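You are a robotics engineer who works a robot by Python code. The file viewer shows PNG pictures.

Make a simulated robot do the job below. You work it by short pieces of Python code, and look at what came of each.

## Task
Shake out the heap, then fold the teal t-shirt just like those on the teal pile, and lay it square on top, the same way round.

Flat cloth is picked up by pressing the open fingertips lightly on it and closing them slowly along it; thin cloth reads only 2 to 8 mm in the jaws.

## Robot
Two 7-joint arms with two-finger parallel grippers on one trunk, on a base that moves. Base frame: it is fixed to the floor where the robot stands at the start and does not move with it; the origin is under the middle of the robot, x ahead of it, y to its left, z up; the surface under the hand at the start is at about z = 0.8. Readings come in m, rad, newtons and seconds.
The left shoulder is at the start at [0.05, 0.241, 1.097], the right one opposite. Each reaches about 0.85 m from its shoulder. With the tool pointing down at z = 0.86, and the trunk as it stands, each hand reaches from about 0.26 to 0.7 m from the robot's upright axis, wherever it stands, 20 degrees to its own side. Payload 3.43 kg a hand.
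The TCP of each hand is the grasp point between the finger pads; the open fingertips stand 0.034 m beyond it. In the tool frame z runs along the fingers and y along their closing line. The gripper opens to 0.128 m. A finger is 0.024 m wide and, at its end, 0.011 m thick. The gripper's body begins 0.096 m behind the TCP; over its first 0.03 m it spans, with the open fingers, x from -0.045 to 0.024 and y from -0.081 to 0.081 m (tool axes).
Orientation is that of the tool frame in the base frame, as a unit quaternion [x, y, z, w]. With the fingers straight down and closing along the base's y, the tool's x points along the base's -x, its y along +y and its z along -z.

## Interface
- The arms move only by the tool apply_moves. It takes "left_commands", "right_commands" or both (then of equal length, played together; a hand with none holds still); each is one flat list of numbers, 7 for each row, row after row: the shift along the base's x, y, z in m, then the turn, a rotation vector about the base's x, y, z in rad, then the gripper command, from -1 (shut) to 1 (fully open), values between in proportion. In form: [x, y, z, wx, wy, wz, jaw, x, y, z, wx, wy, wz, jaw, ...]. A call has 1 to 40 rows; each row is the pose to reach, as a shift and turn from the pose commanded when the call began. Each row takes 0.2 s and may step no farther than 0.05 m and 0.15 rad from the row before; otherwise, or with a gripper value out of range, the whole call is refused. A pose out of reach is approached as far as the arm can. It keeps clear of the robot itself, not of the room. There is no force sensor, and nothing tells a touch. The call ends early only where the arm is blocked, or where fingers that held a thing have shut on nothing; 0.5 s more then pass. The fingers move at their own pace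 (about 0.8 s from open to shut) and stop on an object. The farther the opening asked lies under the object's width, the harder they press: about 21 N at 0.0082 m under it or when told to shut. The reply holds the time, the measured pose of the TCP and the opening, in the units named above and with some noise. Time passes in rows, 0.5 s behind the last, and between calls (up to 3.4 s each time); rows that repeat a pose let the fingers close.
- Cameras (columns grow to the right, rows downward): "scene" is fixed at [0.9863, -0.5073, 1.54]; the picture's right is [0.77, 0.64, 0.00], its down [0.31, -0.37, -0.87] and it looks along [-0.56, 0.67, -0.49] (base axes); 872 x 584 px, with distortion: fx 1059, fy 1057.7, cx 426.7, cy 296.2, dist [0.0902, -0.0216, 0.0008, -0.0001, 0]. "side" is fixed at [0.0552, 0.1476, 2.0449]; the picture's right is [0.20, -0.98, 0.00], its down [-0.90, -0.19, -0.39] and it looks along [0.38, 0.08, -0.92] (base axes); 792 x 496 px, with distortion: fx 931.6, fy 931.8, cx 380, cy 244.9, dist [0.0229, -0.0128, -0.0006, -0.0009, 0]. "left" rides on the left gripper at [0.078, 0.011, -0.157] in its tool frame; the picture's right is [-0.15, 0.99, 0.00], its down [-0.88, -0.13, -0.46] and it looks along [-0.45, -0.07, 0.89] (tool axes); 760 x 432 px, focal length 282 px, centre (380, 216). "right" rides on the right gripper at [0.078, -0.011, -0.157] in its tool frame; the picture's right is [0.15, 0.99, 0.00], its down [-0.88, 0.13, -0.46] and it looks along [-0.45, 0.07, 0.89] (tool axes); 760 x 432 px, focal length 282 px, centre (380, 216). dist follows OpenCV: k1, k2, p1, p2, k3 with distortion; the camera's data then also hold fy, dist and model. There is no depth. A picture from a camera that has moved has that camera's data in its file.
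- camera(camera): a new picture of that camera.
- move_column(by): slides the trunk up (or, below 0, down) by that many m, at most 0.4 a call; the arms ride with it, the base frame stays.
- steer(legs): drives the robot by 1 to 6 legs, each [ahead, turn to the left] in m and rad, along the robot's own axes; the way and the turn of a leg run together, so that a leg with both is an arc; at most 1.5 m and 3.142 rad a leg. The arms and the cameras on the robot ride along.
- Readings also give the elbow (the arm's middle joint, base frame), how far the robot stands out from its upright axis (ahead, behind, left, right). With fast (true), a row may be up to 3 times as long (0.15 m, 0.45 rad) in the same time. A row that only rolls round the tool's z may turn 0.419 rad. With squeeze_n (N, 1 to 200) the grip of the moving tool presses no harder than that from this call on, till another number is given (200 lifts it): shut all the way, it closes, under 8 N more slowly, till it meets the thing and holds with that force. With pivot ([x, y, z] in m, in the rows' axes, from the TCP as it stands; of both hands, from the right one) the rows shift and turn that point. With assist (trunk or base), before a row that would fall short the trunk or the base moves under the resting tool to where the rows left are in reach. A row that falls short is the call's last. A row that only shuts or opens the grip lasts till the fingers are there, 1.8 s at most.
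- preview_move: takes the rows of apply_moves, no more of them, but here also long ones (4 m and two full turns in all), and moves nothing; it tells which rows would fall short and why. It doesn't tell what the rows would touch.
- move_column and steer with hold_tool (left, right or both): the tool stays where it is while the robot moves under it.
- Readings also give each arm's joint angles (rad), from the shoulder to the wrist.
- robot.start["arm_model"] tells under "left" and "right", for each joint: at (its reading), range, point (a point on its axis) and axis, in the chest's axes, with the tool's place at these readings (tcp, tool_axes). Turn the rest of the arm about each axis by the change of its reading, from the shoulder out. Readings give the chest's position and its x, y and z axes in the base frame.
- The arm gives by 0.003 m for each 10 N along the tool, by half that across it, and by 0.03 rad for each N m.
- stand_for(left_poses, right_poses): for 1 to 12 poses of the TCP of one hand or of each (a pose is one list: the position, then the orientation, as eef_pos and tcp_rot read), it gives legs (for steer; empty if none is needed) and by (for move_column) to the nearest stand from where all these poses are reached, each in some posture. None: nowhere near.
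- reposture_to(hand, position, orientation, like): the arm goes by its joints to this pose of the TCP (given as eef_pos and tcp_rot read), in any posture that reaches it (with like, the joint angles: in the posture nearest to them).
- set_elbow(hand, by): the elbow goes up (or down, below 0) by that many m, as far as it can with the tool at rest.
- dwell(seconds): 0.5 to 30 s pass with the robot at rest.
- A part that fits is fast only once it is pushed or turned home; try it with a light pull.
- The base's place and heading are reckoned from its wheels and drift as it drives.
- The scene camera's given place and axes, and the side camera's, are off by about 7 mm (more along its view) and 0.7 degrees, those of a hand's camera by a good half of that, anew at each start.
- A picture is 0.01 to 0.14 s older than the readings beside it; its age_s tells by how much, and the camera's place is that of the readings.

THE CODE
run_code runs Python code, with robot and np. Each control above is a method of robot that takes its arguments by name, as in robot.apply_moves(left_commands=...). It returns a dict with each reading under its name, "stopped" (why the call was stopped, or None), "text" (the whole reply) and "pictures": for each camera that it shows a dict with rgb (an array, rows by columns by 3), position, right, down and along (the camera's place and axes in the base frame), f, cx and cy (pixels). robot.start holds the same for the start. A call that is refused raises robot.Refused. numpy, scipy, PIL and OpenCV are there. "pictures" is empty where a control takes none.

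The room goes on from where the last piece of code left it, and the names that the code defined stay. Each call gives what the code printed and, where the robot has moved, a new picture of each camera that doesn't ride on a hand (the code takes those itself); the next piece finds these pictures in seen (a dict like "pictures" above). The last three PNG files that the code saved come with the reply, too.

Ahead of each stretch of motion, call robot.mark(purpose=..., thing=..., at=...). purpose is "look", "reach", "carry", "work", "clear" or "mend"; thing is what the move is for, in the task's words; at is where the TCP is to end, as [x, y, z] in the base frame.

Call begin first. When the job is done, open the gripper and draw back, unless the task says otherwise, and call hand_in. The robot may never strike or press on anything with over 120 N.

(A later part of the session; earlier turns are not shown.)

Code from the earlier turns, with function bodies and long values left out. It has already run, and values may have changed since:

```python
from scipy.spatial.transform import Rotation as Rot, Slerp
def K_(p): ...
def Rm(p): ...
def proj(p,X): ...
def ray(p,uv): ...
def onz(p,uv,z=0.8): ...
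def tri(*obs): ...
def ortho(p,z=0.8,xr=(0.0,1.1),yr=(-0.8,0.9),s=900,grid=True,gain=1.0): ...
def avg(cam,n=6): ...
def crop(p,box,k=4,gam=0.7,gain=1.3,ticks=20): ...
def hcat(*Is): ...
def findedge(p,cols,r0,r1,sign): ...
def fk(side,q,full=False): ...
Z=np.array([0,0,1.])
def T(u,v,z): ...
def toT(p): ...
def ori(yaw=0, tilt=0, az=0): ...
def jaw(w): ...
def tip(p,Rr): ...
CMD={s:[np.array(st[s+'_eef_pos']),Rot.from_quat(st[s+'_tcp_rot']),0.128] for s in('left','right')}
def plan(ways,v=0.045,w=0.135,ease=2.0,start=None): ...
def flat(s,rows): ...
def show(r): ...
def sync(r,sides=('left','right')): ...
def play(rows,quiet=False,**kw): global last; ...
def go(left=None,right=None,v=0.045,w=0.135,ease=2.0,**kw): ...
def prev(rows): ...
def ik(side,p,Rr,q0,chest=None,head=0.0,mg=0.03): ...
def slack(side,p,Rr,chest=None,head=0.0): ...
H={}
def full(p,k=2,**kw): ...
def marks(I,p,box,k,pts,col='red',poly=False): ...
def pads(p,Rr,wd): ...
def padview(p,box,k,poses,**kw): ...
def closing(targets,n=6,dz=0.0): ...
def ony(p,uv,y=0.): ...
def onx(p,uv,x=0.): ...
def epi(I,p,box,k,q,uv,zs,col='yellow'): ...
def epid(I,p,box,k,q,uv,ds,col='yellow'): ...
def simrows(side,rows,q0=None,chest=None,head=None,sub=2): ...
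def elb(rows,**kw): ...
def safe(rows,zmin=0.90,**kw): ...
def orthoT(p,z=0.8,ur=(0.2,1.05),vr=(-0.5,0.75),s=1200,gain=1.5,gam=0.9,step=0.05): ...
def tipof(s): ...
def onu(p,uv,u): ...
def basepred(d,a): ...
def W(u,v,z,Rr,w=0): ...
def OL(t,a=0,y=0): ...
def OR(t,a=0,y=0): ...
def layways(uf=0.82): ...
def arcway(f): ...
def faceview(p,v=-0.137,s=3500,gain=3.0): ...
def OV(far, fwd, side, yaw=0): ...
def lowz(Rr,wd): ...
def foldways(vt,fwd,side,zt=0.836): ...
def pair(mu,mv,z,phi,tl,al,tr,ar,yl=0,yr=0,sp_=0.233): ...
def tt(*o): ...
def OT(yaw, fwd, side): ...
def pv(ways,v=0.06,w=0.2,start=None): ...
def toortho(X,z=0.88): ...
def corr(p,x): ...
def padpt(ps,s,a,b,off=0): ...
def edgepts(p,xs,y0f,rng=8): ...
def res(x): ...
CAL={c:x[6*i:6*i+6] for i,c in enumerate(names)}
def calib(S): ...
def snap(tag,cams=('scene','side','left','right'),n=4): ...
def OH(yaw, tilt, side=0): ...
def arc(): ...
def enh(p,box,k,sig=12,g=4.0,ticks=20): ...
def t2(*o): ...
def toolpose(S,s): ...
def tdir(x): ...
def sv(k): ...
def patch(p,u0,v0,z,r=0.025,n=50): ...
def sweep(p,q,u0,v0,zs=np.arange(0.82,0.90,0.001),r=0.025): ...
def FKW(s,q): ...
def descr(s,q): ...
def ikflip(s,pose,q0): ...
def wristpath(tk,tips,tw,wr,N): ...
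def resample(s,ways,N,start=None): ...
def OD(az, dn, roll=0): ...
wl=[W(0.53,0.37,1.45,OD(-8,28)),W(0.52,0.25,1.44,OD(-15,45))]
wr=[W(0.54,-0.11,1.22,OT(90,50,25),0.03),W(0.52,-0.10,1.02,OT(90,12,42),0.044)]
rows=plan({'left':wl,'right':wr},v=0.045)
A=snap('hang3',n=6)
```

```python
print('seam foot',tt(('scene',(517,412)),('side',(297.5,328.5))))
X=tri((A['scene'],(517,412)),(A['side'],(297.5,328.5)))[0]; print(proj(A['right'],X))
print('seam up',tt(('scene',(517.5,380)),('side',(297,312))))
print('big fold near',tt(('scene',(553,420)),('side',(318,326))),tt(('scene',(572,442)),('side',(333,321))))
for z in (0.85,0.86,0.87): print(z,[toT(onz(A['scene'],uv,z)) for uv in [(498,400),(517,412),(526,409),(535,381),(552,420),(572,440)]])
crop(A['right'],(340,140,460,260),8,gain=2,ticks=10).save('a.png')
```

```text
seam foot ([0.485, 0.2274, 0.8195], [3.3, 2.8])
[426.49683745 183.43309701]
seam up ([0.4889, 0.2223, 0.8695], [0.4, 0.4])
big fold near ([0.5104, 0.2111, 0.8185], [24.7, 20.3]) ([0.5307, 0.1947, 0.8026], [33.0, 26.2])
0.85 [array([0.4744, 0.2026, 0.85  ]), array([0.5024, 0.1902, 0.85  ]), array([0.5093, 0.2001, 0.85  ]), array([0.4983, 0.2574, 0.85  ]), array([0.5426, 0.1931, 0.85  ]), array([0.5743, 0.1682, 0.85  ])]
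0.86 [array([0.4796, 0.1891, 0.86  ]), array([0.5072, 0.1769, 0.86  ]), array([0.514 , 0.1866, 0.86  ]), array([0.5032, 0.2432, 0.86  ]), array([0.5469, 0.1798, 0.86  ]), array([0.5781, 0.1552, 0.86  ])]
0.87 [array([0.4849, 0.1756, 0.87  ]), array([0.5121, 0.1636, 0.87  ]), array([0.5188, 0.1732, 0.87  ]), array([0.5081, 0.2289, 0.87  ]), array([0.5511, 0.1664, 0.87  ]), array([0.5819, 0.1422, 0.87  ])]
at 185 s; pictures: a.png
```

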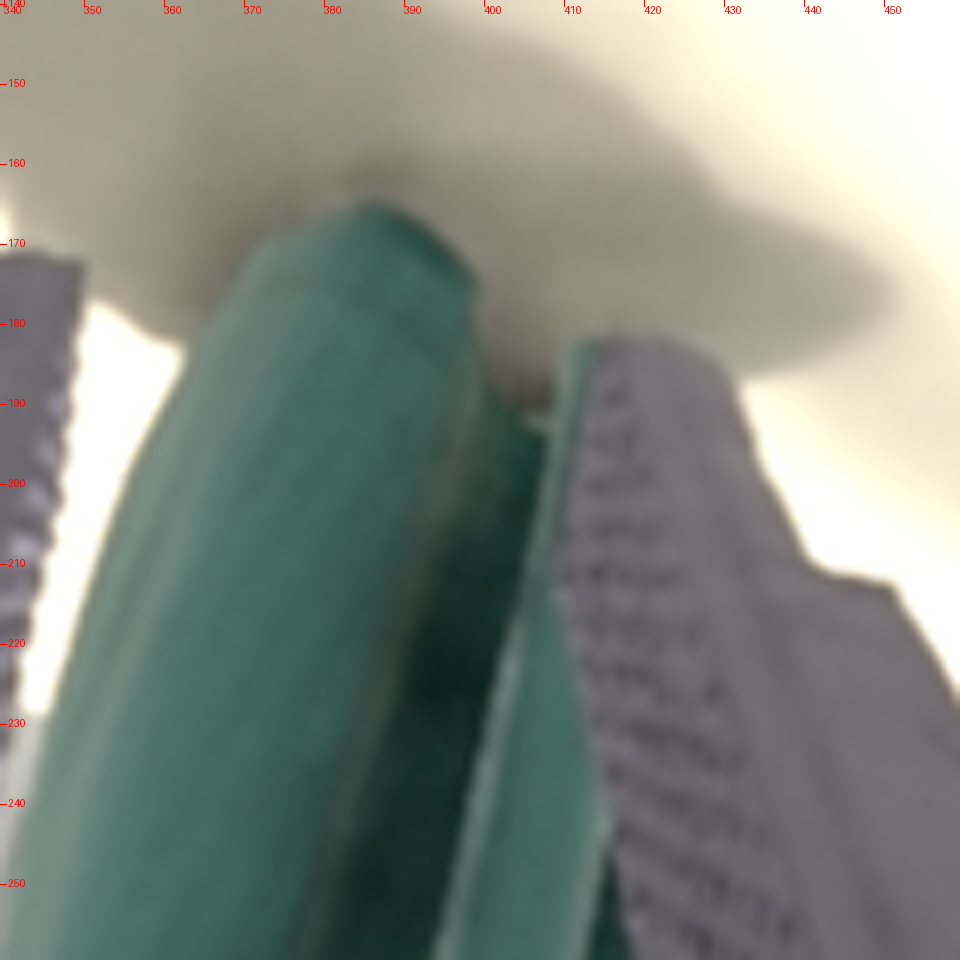

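```python
def posesof(r): return [(np.array(r[s+'_eef_pos']),Rot.from_quat(r[s+'_tcp_rot']),r[s+'_width']) for s in ('left','right')]
ps=posesof(H['hang3_r'])
for P_ in [T(0.505,0.195,0.85),T(0.568,0.193,0.823),T(0.48,0.205,0.85),T(0.485,0.227,0.82)]:
    print(toT(P_),{c:np.round(proj(A[c],P_)).tolist() for c in A})
padview(A['scene'],(330,370,470,460),7,[ps[1]],gain=2.5,ticks=10).save('a.png')
po=posesof(H['open1_r']); padview(H['open1']['scene'],(380,260,500,350),7,[po[0]],gain=2.5,ticks=10).save('b.png')
padview(A['side'],(530,190,650,290),7,[ps[1]],gain=2.5,ticks=10).save('c.png')
```

```text
[0.505 0.195 0.85 ] {'scene': [521.0, 410.0], 'side': [318.0, 304.0], 'left': [601.0, 44.0], 'right': [415.0, 187.0]}
[0.568 0.193 0.823] {'scene': [572.0, 446.0], 'side': [320.0, 268.0], 'left': [566.0, 56.0], 'right': [386.0, 167.0]}
[0.48  0.205 0.85 ] {'scene': [503.0, 400.0], 'side': [311.0, 322.0], 'left': [619.0, 43.0], 'right': [427.0, 192.0]}
[0.485 0.227 0.82 ] {'scene': [514.0, 413.0], 'side': [296.0, 326.0], 'left': [620.0, 56.0], 'right': [426.0, 184.0]}
at 185 s; pictures: a.png, b.png, c.png
```

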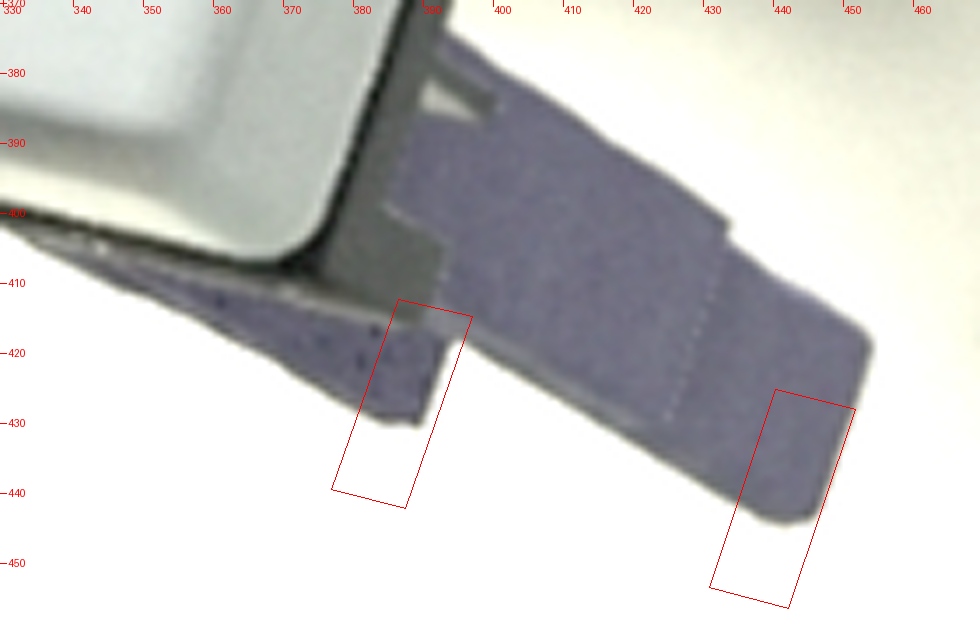

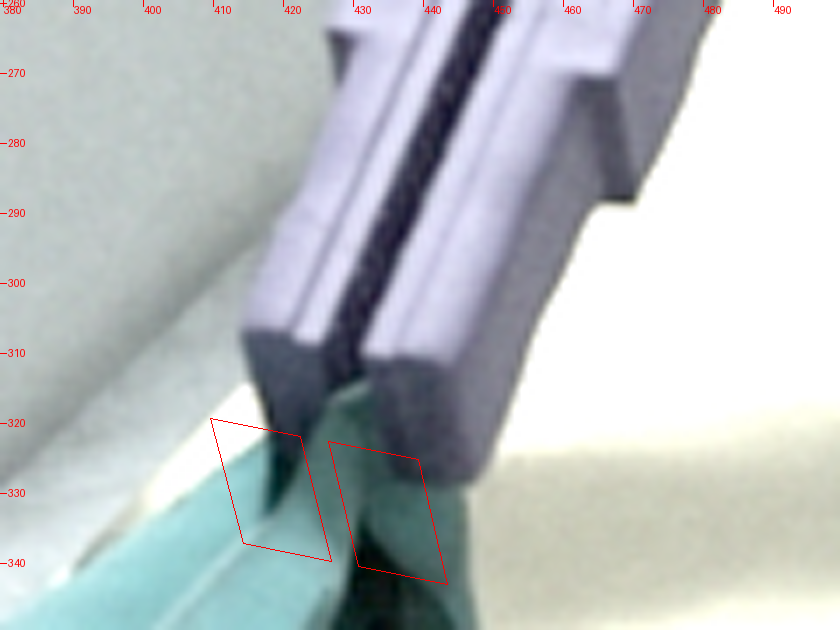

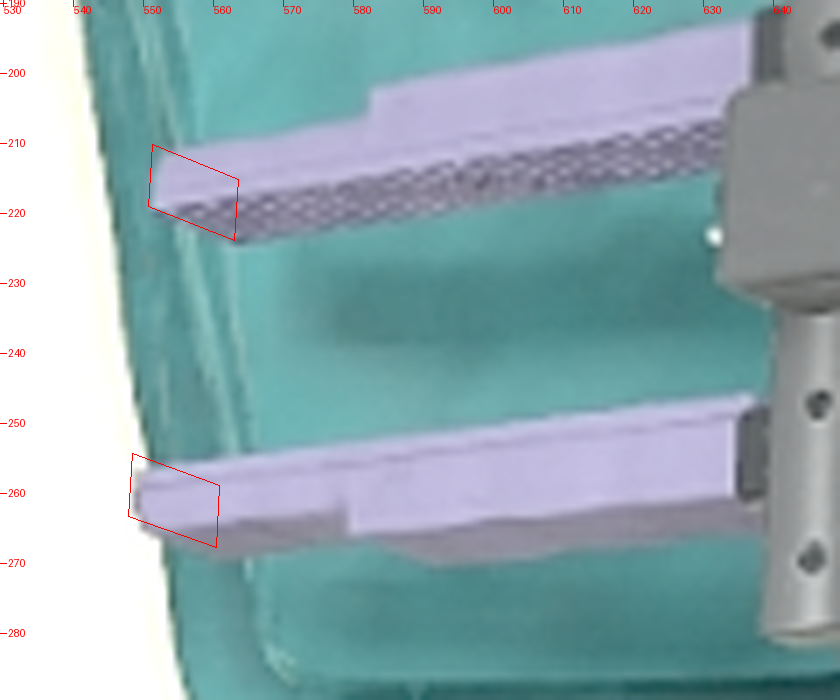

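```python
CAL['scene']=np.array([0,0,0,-12/1058,-3.5/1059,0])
t_=corr(A['scene'],CAL['scene']); P_=T(0.51,-0.1,1.02); d=proj(t_,P_)-proj(A['scene'],P_); print(d)
for k in H:
    if not k.endswith('_r') and 'scene' in H[k]: H[k]['scene']=corr(H[k]['scene'],CAL['scene'])
A=H['hang3']
print('strip far edge',tt(('scene',(526,409)),('right',(410,182))))
print('big fold bottom',tt(('scene',(572,442)),('right',(386,165))))
print('big fold near edge',tt(('scene',(552,418)),('right',(398.5,176))))
print('seam',tt(('scene',(517,412)),('side',(297.5,328.5))))
for z in (0.83,0.84,0.85): 
    Ps_=[onz(A['scene'],uv,z) for uv in [(498,400),(517,412),(526,409),(535,381),(552,420),(572,440)]]
    print(z,[toT(p)[:2].round(3).tolist() for p in Ps_],[np.round(proj(A['side'],p)).tolist() for p in Ps_],[np.round(proj(A['right'],p)).tolist() for p in Ps_])
```

```text
[  3.5424883  -12.23493046]
strip far edge ([0.5154, 0.1732, 0.8535], [0.6, 0.4])
big fold bottom ([0.5682, 0.1795, 0.8237], [2.0, 1.1])
big fold near edge ([0.5402, 0.1911, 0.8368], [0.1, 0.1])
seam ([0.4861, 0.2263, 0.8047], [0.2, 0.2])
0.83 [[0.47, 0.205], [0.498, 0.193], [0.505, 0.203], [0.494, 0.26], [0.539, 0.196], [0.571, 0.172]] [[312.0, 334.0], [320.0, 314.0], [313.0, 309.0], [271.0, 318.0], [318.0, 286.0], [335.0, 264.0]] [[435.0, 184.0], [421.0, 178.0], [417.0, 180.0], [419.0, 194.0], [400.0, 174.0], [384.0, 164.0]]
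0.84 [[0.475, 0.192], [0.503, 0.18], [0.51, 0.19], [0.499, 0.246], [0.543, 0.183], [0.574, 0.159]] [[321.0, 328.0], [329.0, 308.0], [322.0, 303.0], [281.0, 312.0], [327.0, 281.0], [344.0, 259.0]] [[432.0, 185.0], [418.0, 179.0], [414.0, 180.0], [417.0, 195.0], [397.0, 175.0], [380.0, 165.0]]
0.85 [[0.48, 0.179], [0.507, 0.167], [0.514, 0.177], [0.504, 0.232], [0.547, 0.17], [0.578, 0.146]] [[330.0, 322.0], [339.0, 302.0], [331.0, 298.0], [291.0, 306.0], [336.0, 275.0], [353.0, 253.0]] [[429.0, 186.0], [415.0, 179.0], [411.0, 181.0], [414.0, 196.0], [393.0, 176.0], [376.0, 165.0]]
at 185 s; pictures: none, as the robot has not moved
```

```python
Rq=Rot.from_rotvec(Z*np.radians(-8))*OT(90,0,64)
gR=W(0.502,0.196,0.876,Rq,0.052); aR=W(0.494,0.135,0.905,Rq,0.052)
print(tdir(Rq.as_matrix()[:,2]),pv({'right':[aR,gR]}))
rows=plan({'right':[W(0.50,0.04,0.965,OT(88,6,56),0.052),aR]},v=0.045)
robot.mark(purpose='mend',thing='hem corner of the teal t-shirt',at=list(map(float,gR[0])))
if safe(rows):
    play(rows); A=snap('pre9',n=4)
    padview(A['right'],(280,100,500,300),5,[gR],gain=2).save('a.png'); padview(A['side'],(260,240,420,370),6,[gR],gain=2).save('b.png'); padview(A['scene'],(440,320,620,470),6,[gR],gain=2.6).save('c.png')
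```

```text
[0.13, 0.89, -0.44] every row is in reach
right elbow zmin 0.960 wrist zmin 1.023 elbow end [ 0.422 -0.282  0.96 ] err 0.0002 q [ 1.06  0.4  -1.21  1.83  1.43 -0.72 -0.31]
7 rows: every row is in reach
t=186.5 stopped=None
 left: [0.421, 0.3676, 1.4643] T[0.4966 0.2564 1.4643] err [-0.0002  0.0001  0.0003] 0.004 w=0.003 q=[2.704, 0.536, -1.381, 0.798, -1.464, 2.007, -1.367]
 right: [0.4501, 0.2181, 0.9196] T[0.4892 0.1043 0.9196] err [-0.0004 -0.0006 -0.0003] 0.005 w=0.0528 q=[1.047, 0.398, -1.199, 1.827, 1.433, -0.735, -0.325]
 chest [0.0592, 0.0051, 1.0973] base [0.0563, 0.0037, 0.171]
at 187 s; pictures: scene, side, a.png, b.png, c.png
```

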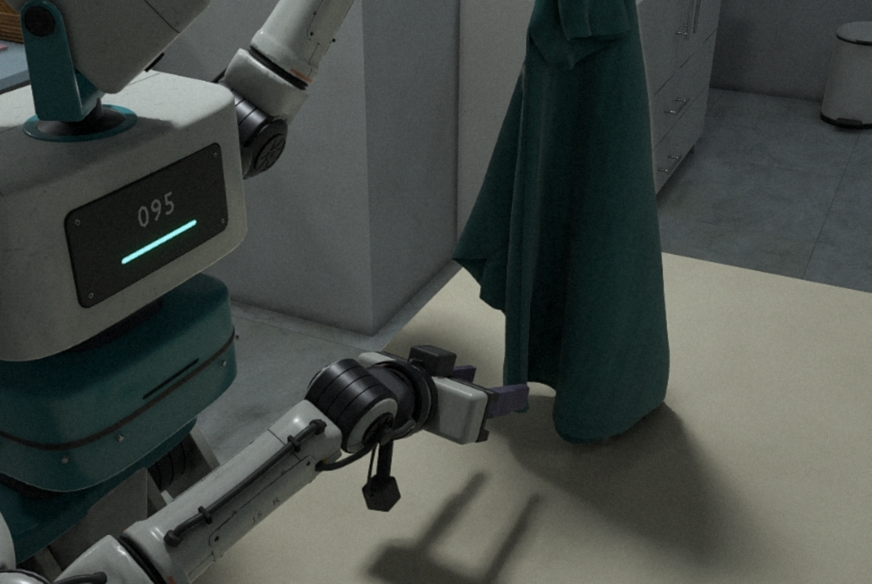

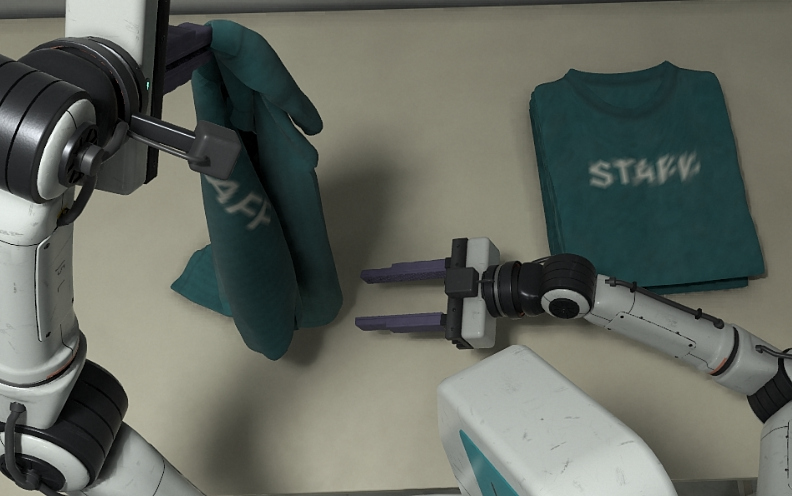

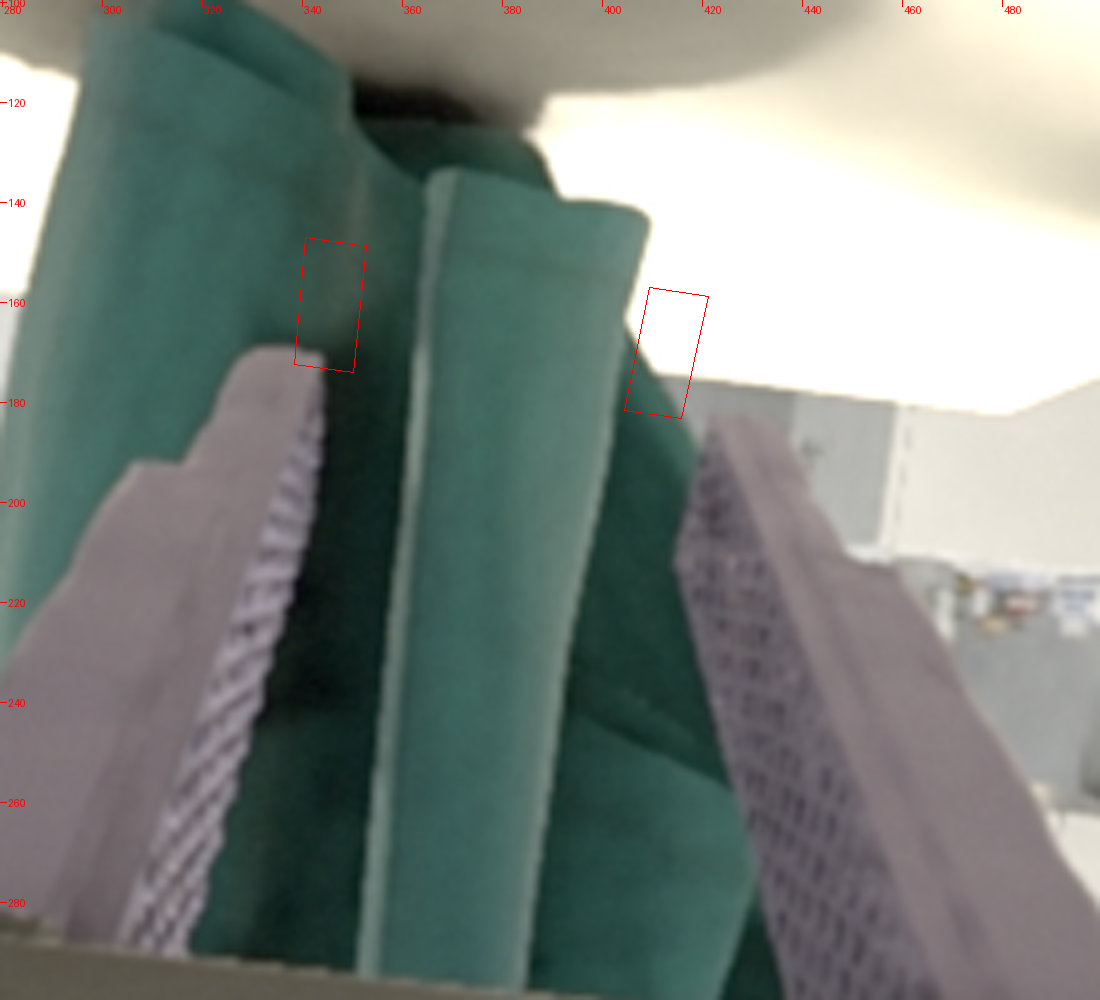

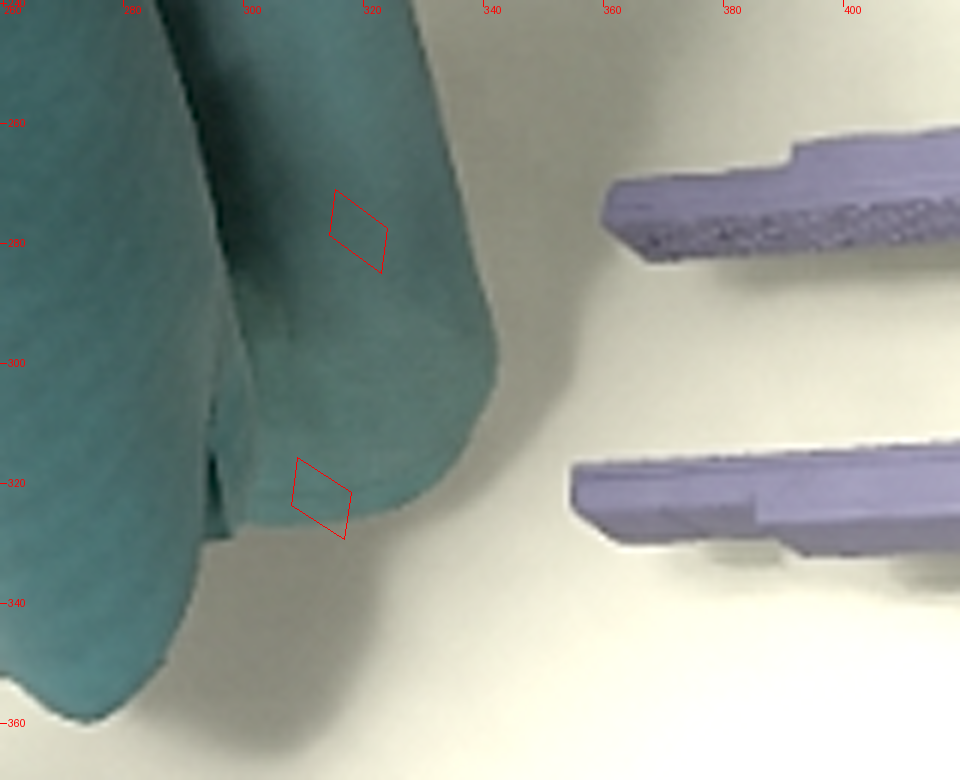

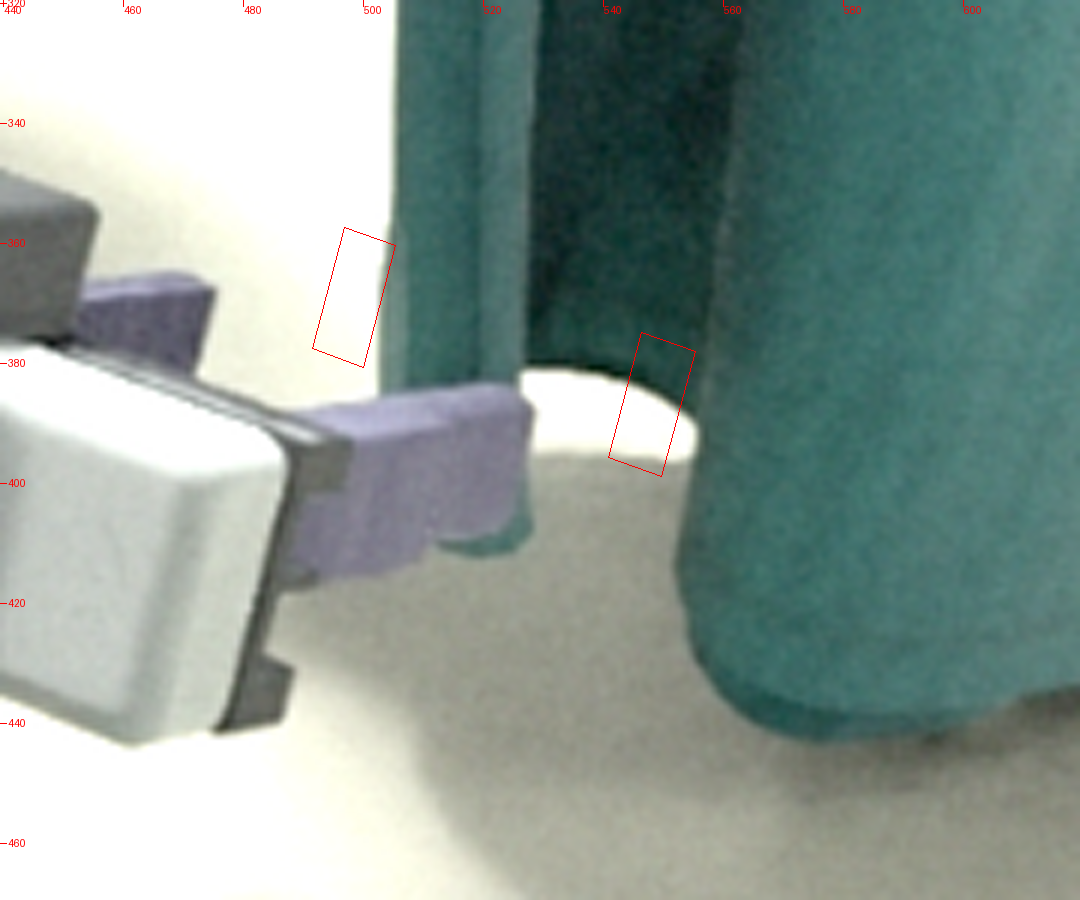

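```python
gR=W(0.498,0.198,0.876,Rq,0.052)
rows=plan({'right':[gR]},v=0.03,ease=1.5)
rows['right']+=[[gR[0],Rq,0.025],[gR[0],Rq,0.0]]
st={'left':CMD['left'],'right':rows['right'][-1]}
wl=[W(0.52,0.29,1.435,OD(-12,44)),W(0.50,0.39,1.43,OD(-5,37)),W(0.48,0.46,1.42,OD(0,30))]
wr=[W(0.51,0.10,0.98,OT(86,12,48),0),W(0.51,-0.02,1.20,OT(88,35,25),0),W(0.48,-0.06,1.42,OD(18,28),0)]
r2=plan({'left':wl,'right':wr},v=0.04,start=st)
def tipp(a): return a[0]+0.034*a[1].as_matrix()[:,2]
print([round(float(np.linalg.norm(tipp(a)-tipp(b))),3) for a,b in zip(r2['left'],r2['right'])])
allr={'left':[list(CMD['left'])]*len(rows['right'])+r2['left'],'right':rows['right']+r2['right']}
if safe(allr):
    r=play(rows)
    if r['right_width']>0.002:
        robot.mark(purpose='mend',thing='teal t-shirt',at=list(map(float,wr[-1][0])))
        play(r2)
    A=snap('spread3',n=1)
    full(A['left'],2,gain=1.5).save('b.png'); full(A['right'],2,gain=1.5).save('c.png')
```

```text
[0.556, 0.535, 0.515, 0.498, 0.483, 0.472, 0.465, 0.462, 0.463, 0.466, 0.471, 0.476, 0.483, 0.492, 0.502, 0.514, 0.52]
left elbow zmin 1.261 wrist zmin 1.555 elbow end [0.068 0.515 1.261] err 0.0003 q [ 2.86  1.06 -1.47  1.19 -1.64  1.91 -1.42]
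right elbow zmin 0.944 wrist zmin 0.994 elbow end [ 0.347 -0.269  1.333] err 0.0002 q [ 2.43  0.31 -0.97  1.4   1.46 -1.78 -0.73]
22 rows: every row is in reach
t=189.4 stopped=None
 left: [0.421, 0.3677, 1.4643] T[0.4966 0.2565 1.4643] err [-0.0002  0.0002  0.0003] 0.004 w=0.003 q=[2.702, 0.538, -1.379, 0.801, -1.464, 2.007, -1.365]
 right: [0.4389, 0.2797, 0.8905] T[0.493  0.1668 0.8905] err [-0.0005 -0.0011 -0.0004] 0.002 w=0.0027 q=[1.038, 0.216, -1.281, 1.669, 1.318, -0.667, -0.281]
 chest [0.0592, 0.0052, 1.0977] base [0.0563, 0.0037, 0.171]
t=193.3 stopped=None
 left: [0.327, 0.5547, 1.4373] T[0.45   0.4605 1.4373] err [-0.0006  0.0004  0.0003] 0.006 w=0.003 q=[2.806, 1.047, -1.386, 1.18, -1.677, 1.939, -1.424]
 right: [0.4547, 0.0395, 1.4358] T[ 0.451  -0.0703  1.4358] err [-0.0002 -0.0011 -0.0002] 0.005 w=0.0027 q=[2.438, 0.314, -0.977, 1.403, 1.47, -1.77, -0.731]
 chest [0.0591, 0.0053, 1.0963] base [0.0563, 0.0037, 0.171]
at 193 s; pictures: scene, side, b.png, c.png
```

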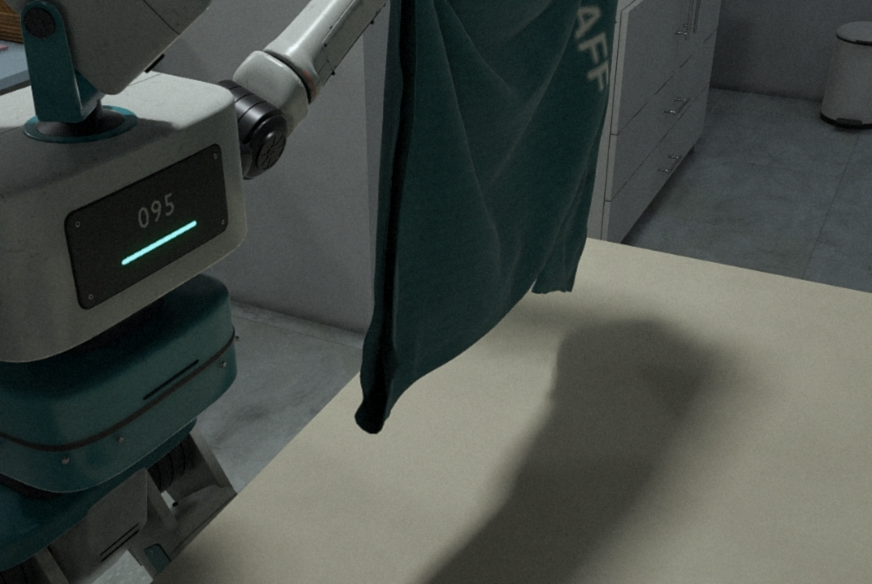

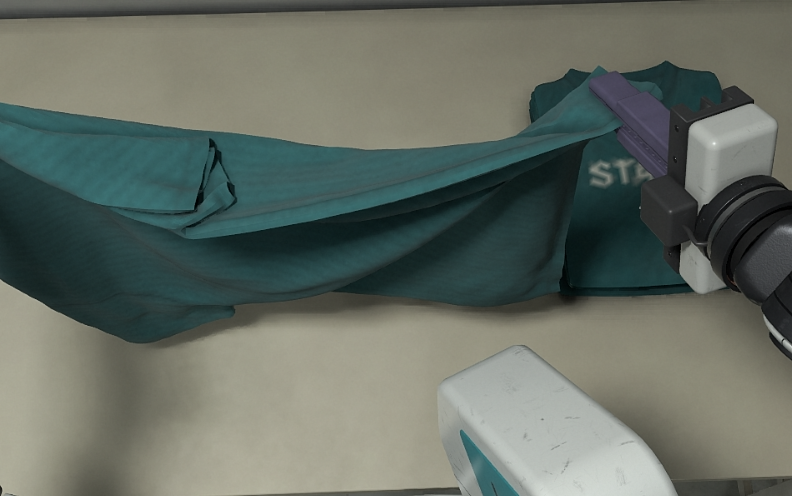

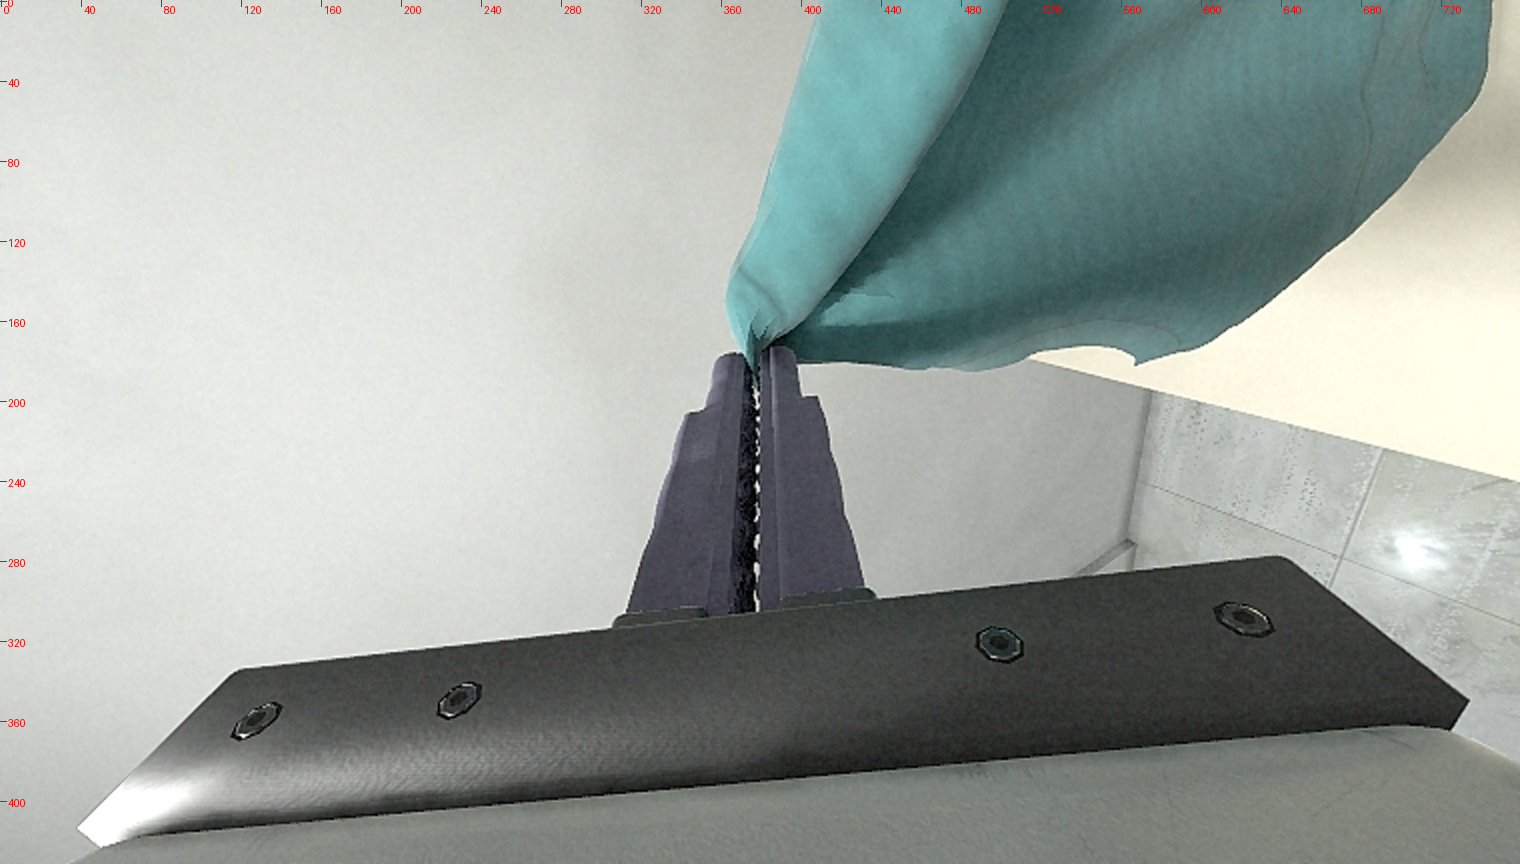

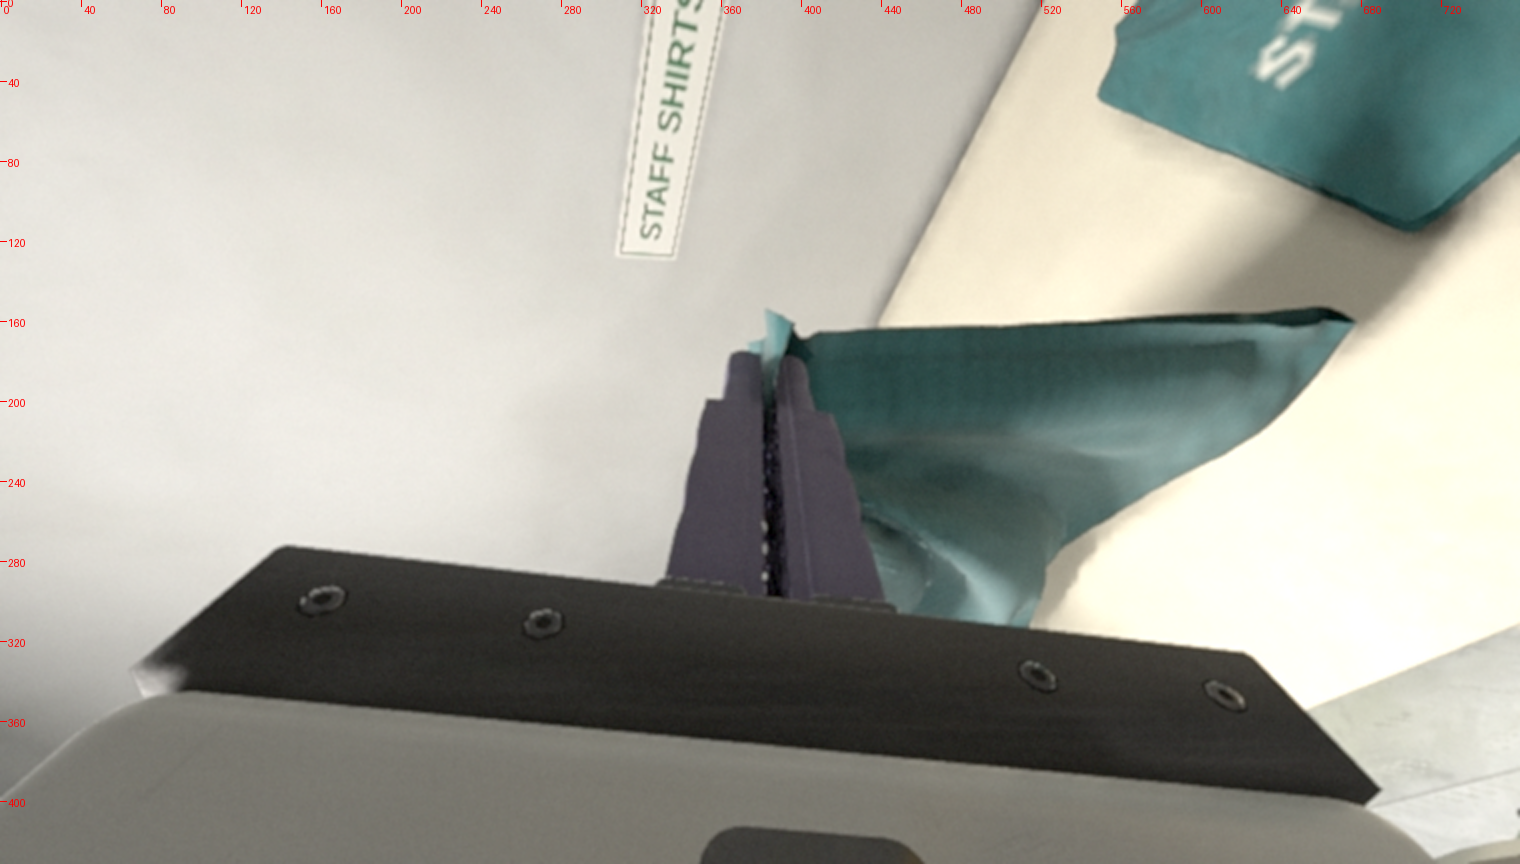

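```python
A=snap('spread3',n=3)
crop(A['side'],(0,40,700,360),2,gain=1.8).save('a.png'); full(A['left'],2,gain=1.5).save('b.png')
def layways2():
    wl=[W(0.24,0.515,1.39,OD(-12,16)),W(0.225,0.51,1.30,OD(-12,14)),W(0.39,0.53,1.22,OD(-3,24)),W(0.62,0.53,1.005,OD(12,42)),W(0.82,0.53,0.845,OD(22,46))]
    wr=[W(0.41,-0.035,1.39,OR(62,30,5)),W(0.39,-0.035,1.30,OR(55,28,8)),W(0.41,-0.04,1.22,OR(45,15)),W(0.635,-0.04,1.005,OR(38,5)),W(0.828,-0.04,0.84,OR(43,2))]
    return {'left':wl,'right':wr}
rows=plan(layways2(),v=0.035); print(len(rows['left']),safe(rows))
o=simrows('left',rows['left'])
for i in range(0,len(o),4): print(i,np.round(o[i][0],2),toT(o[i][1]),toT(o[i][2]),round(o[i][3],4))
```

```text
left elbow zmin 1.046 wrist zmin 1.039 elbow end [0.232 0.514 1.074] err 0.0911 q [ 1.47  0.9  -1.59  0.85 -1.95  0.77 -0.98]
right elbow zmin 1.068 wrist zmin 1.038 elbow end [ 0.44  -0.117  1.068] err 0.0003 q [ 1.48 -0.12 -1.63  0.63  1.01 -0.91 -0.67]
34 rows: left hand would fall short: row 3, 4, 5, 6, 7, 8, 9, 10, 11, 12, 13, 14, 15 (row 3: joint 1, 6 at its end (1 is at the shoulder); short by 0.024 m and 0.017 rad; another posture of the arm reaches the last pose; with assist the robot looks for a place from which the rows are in reach)
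34 False
0 [ 2.83  1.07 -1.37  1.21 -1.67  1.96 -1.43] [0.1906 0.4869 1.2553] [0.2287 0.4662 1.5529] 0.0003
4 [ 2.93  1.34 -1.22  1.45 -1.57  1.98 -1.45] [0.1584 0.524  1.1849] [0.1179 0.5174 1.4827] 0.0607
8 [ 2.93  1.67 -0.99  1.68 -1.34  1.98 -1.48] [0.1335 0.5384 1.0849] [0.0273 0.5571 1.3655] 0.088
12 [ 2.09  2.03 -0.54  1.76 -1.14  1.86 -1.63] [0.026  0.5183 1.0471] [0.0335 0.5534 1.3456] 0.0003
16 [ 2.06  2.01 -0.91  1.91 -1.34  1.55 -1.57] [0.0358 0.5222 1.0521] [0.1683 0.5385 1.3215] 0.0003
20 [ 1.92  1.94 -1.2   1.98 -1.59  1.28 -1.38] [0.0548 0.5295 1.0709] [0.2858 0.5144 1.2627] 0.0003
24 [ 1.77  1.73 -1.4   1.88 -1.83  1.13 -1.14] [0.1159 0.5386 1.0936] [0.393  0.4933 1.2013] 0.0003
28 [ 1.63  1.41 -1.54  1.57 -2.01  0.96 -0.93] [0.2156 0.5253 1.1008] [0.5112 0.4762 1.1259] 0.0003
32 [ 1.49  0.98 -1.59  0.97 -1.98  0.79 -0.94] [0.3317 0.4598 1.0798] [0.6308 0.4615 1.0488] 0.0002
at 196 s; pictures: scene, side, a.png, b.png
```

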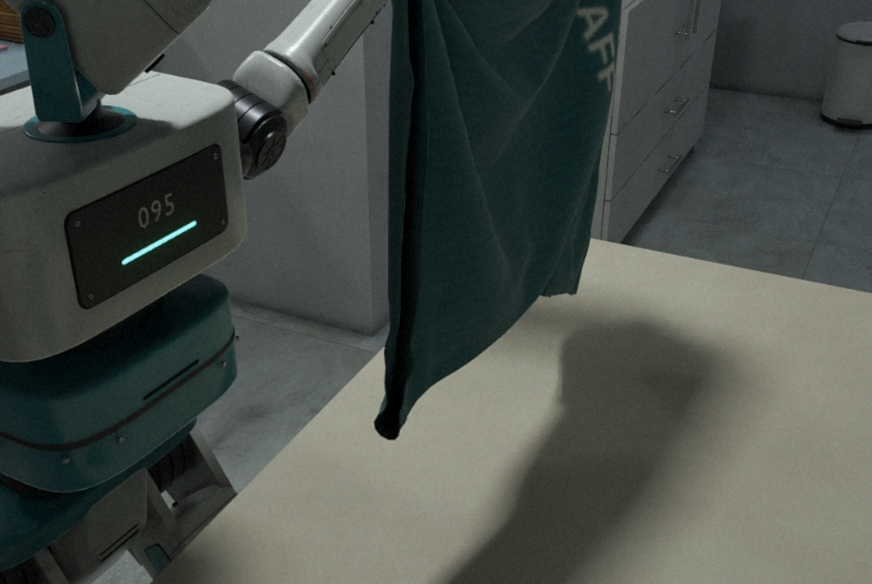

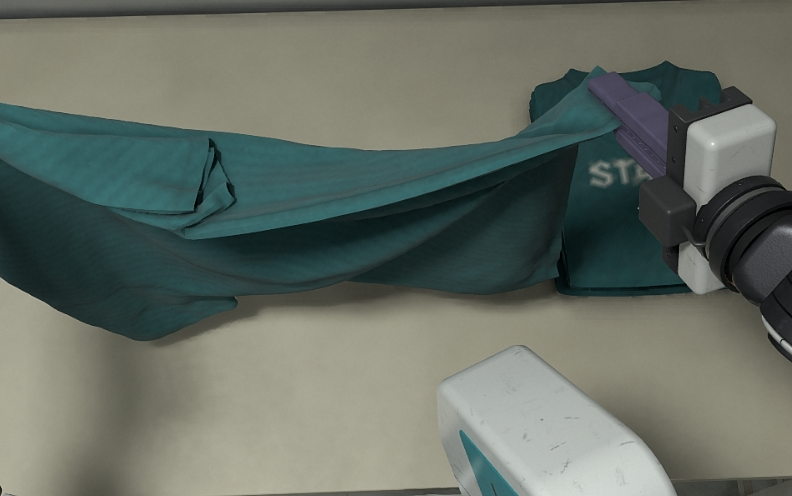

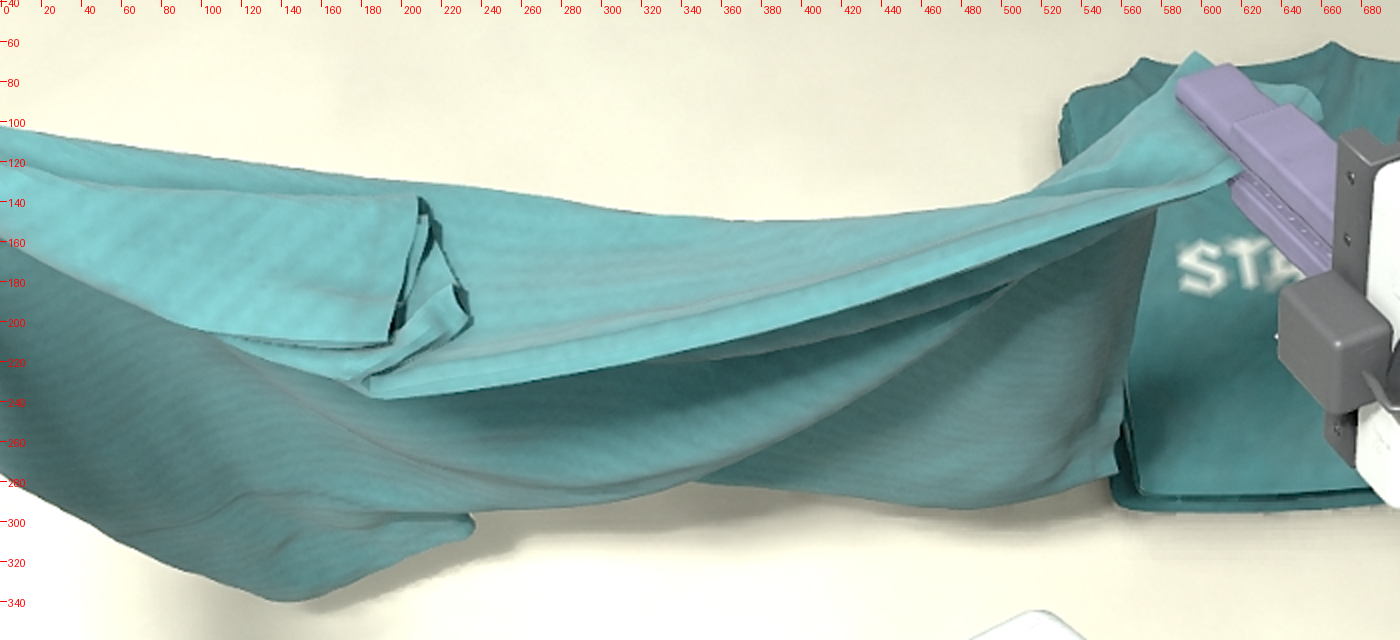

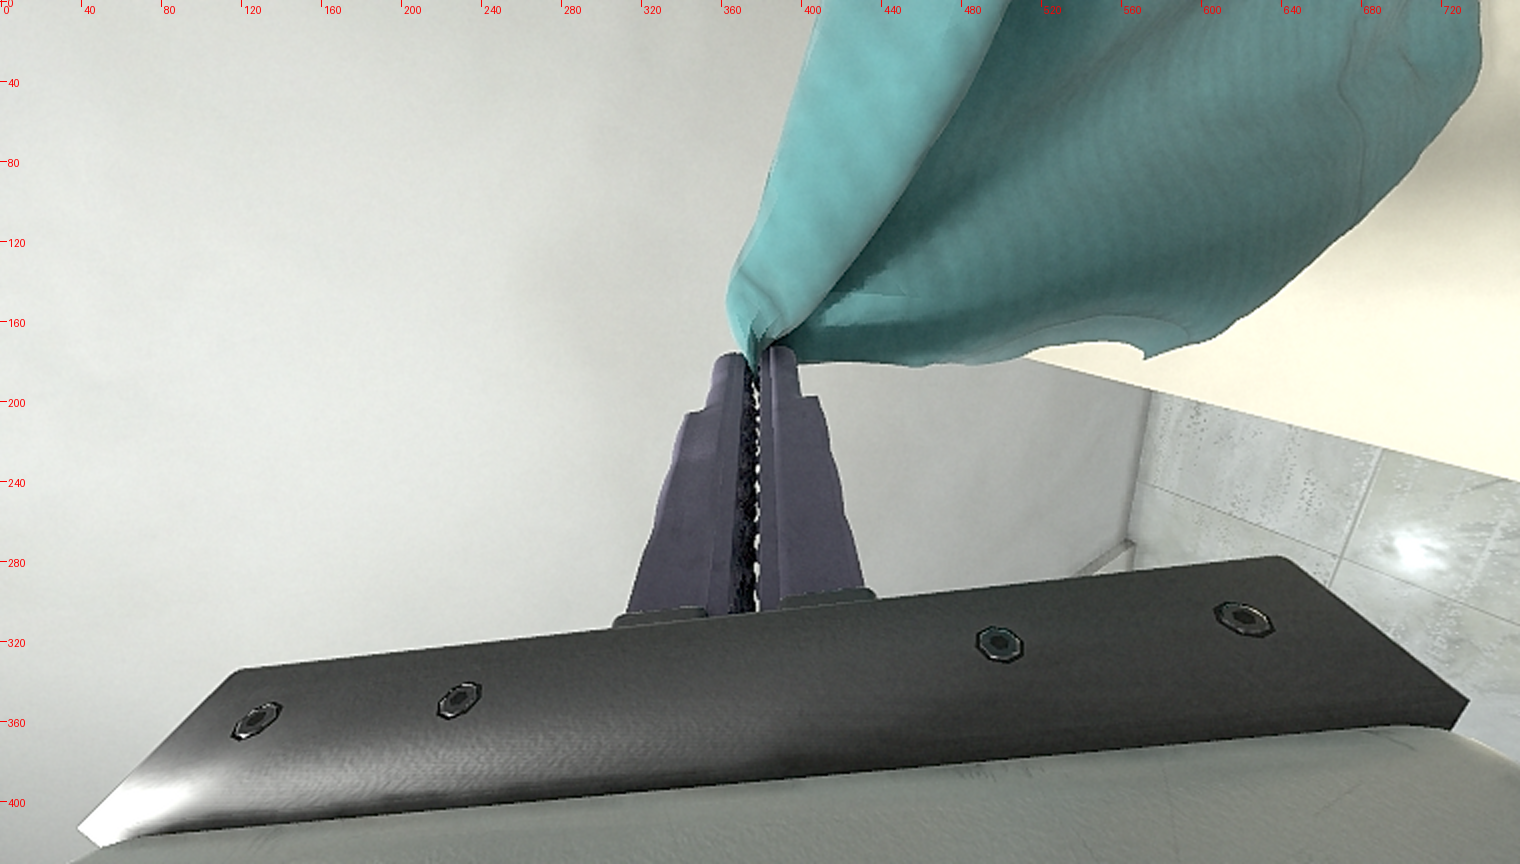

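```python
def layways2(u1=0.24,dn=2,az=-15,v1=0.52):
    wl=[W(0.36,0.50,1.42,OD(az/2,(dn+25)/2)),W(u1,v1,1.40,OD(az,dn)),W(u1-0.01,v1,1.30,OD(az,dn+6)),W(0.39,0.53,1.23,OD(-3,24)),W(0.63,0.53,1.02,OD(12,40)),W(0.83,0.525,0.875,OD(22,41))]
    wr=[W(0.445,-0.05,1.41,OD(24,28)),W(0.41,v1-0.54,1.39,OR(62,30,5)),W(0.39,v1-0.54,1.30,OR(55,28,8)),W(0.41,-0.035,1.22,OR(45,15)),W(0.625,-0.035,1.015,OR(38,5)),W(0.795,-0.04,0.87,OR(42,2))]
    return {'left':wl,'right':wr}
for a in [(0.24,2,-15,0.52),(0.24,2,-30,0.52),(0.24,-5,-15,0.52),(0.25,5,0,0.54),(0.25,5,-30,0.54),(0.25,10,-40,0.52)]:
    rows=plan(layways2(*a),v=0.035); o=simrows('left',rows['left'])
    print(a,round(max(x[3] for x in o),4),pv(layways2(*a))[:120])
```

```text
(0.24, 2, -15, 0.52) 0.0477 left hand would fall short: row 3, 4, 5, 6, 7, 8 (row 3: joint 1, 6 at its end (1 is at the shoulder); short by 0.039 m 
(0.24, 2, -30, 0.52) 0.051 left hand would fall short: row 3, 4, 5, 6, 7, 8 (row 3: joint 1, 6 at its end (1 is at the shoulder); short by 0.041 m 
(0.24, -5, -15, 0.52) 0.0219 left hand would fall short: row 4, 5, 6 (row 4: joint 1, 6 at its end (1 is at the shoulder); short by 0.041 m and 0.07 
(0.25, 5, 0, 0.54) 0.0559 left hand would fall short: row 3, 4, 5, 6, 7, 8 (row 3: joint 1, 6 at its end (1 is at the shoulder); short by 0.059 m 
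(0.25, 5, -30, 0.54) 0.0633 left hand would fall short: row 3, 4, 5, 6, 7, 8 (row 3: joint 1, 6 at its end (1 is at the shoulder); short by 0.054 m 
(0.25, 10, -40, 0.52) 0.0847 left hand would fall short: row 2, 3, 4, 5, 6, 7, 8, 9 (row 2: joint 1, 6 at its end (1 is at the shoulder); short by 0.
at 196 s; pictures: scene, side
```

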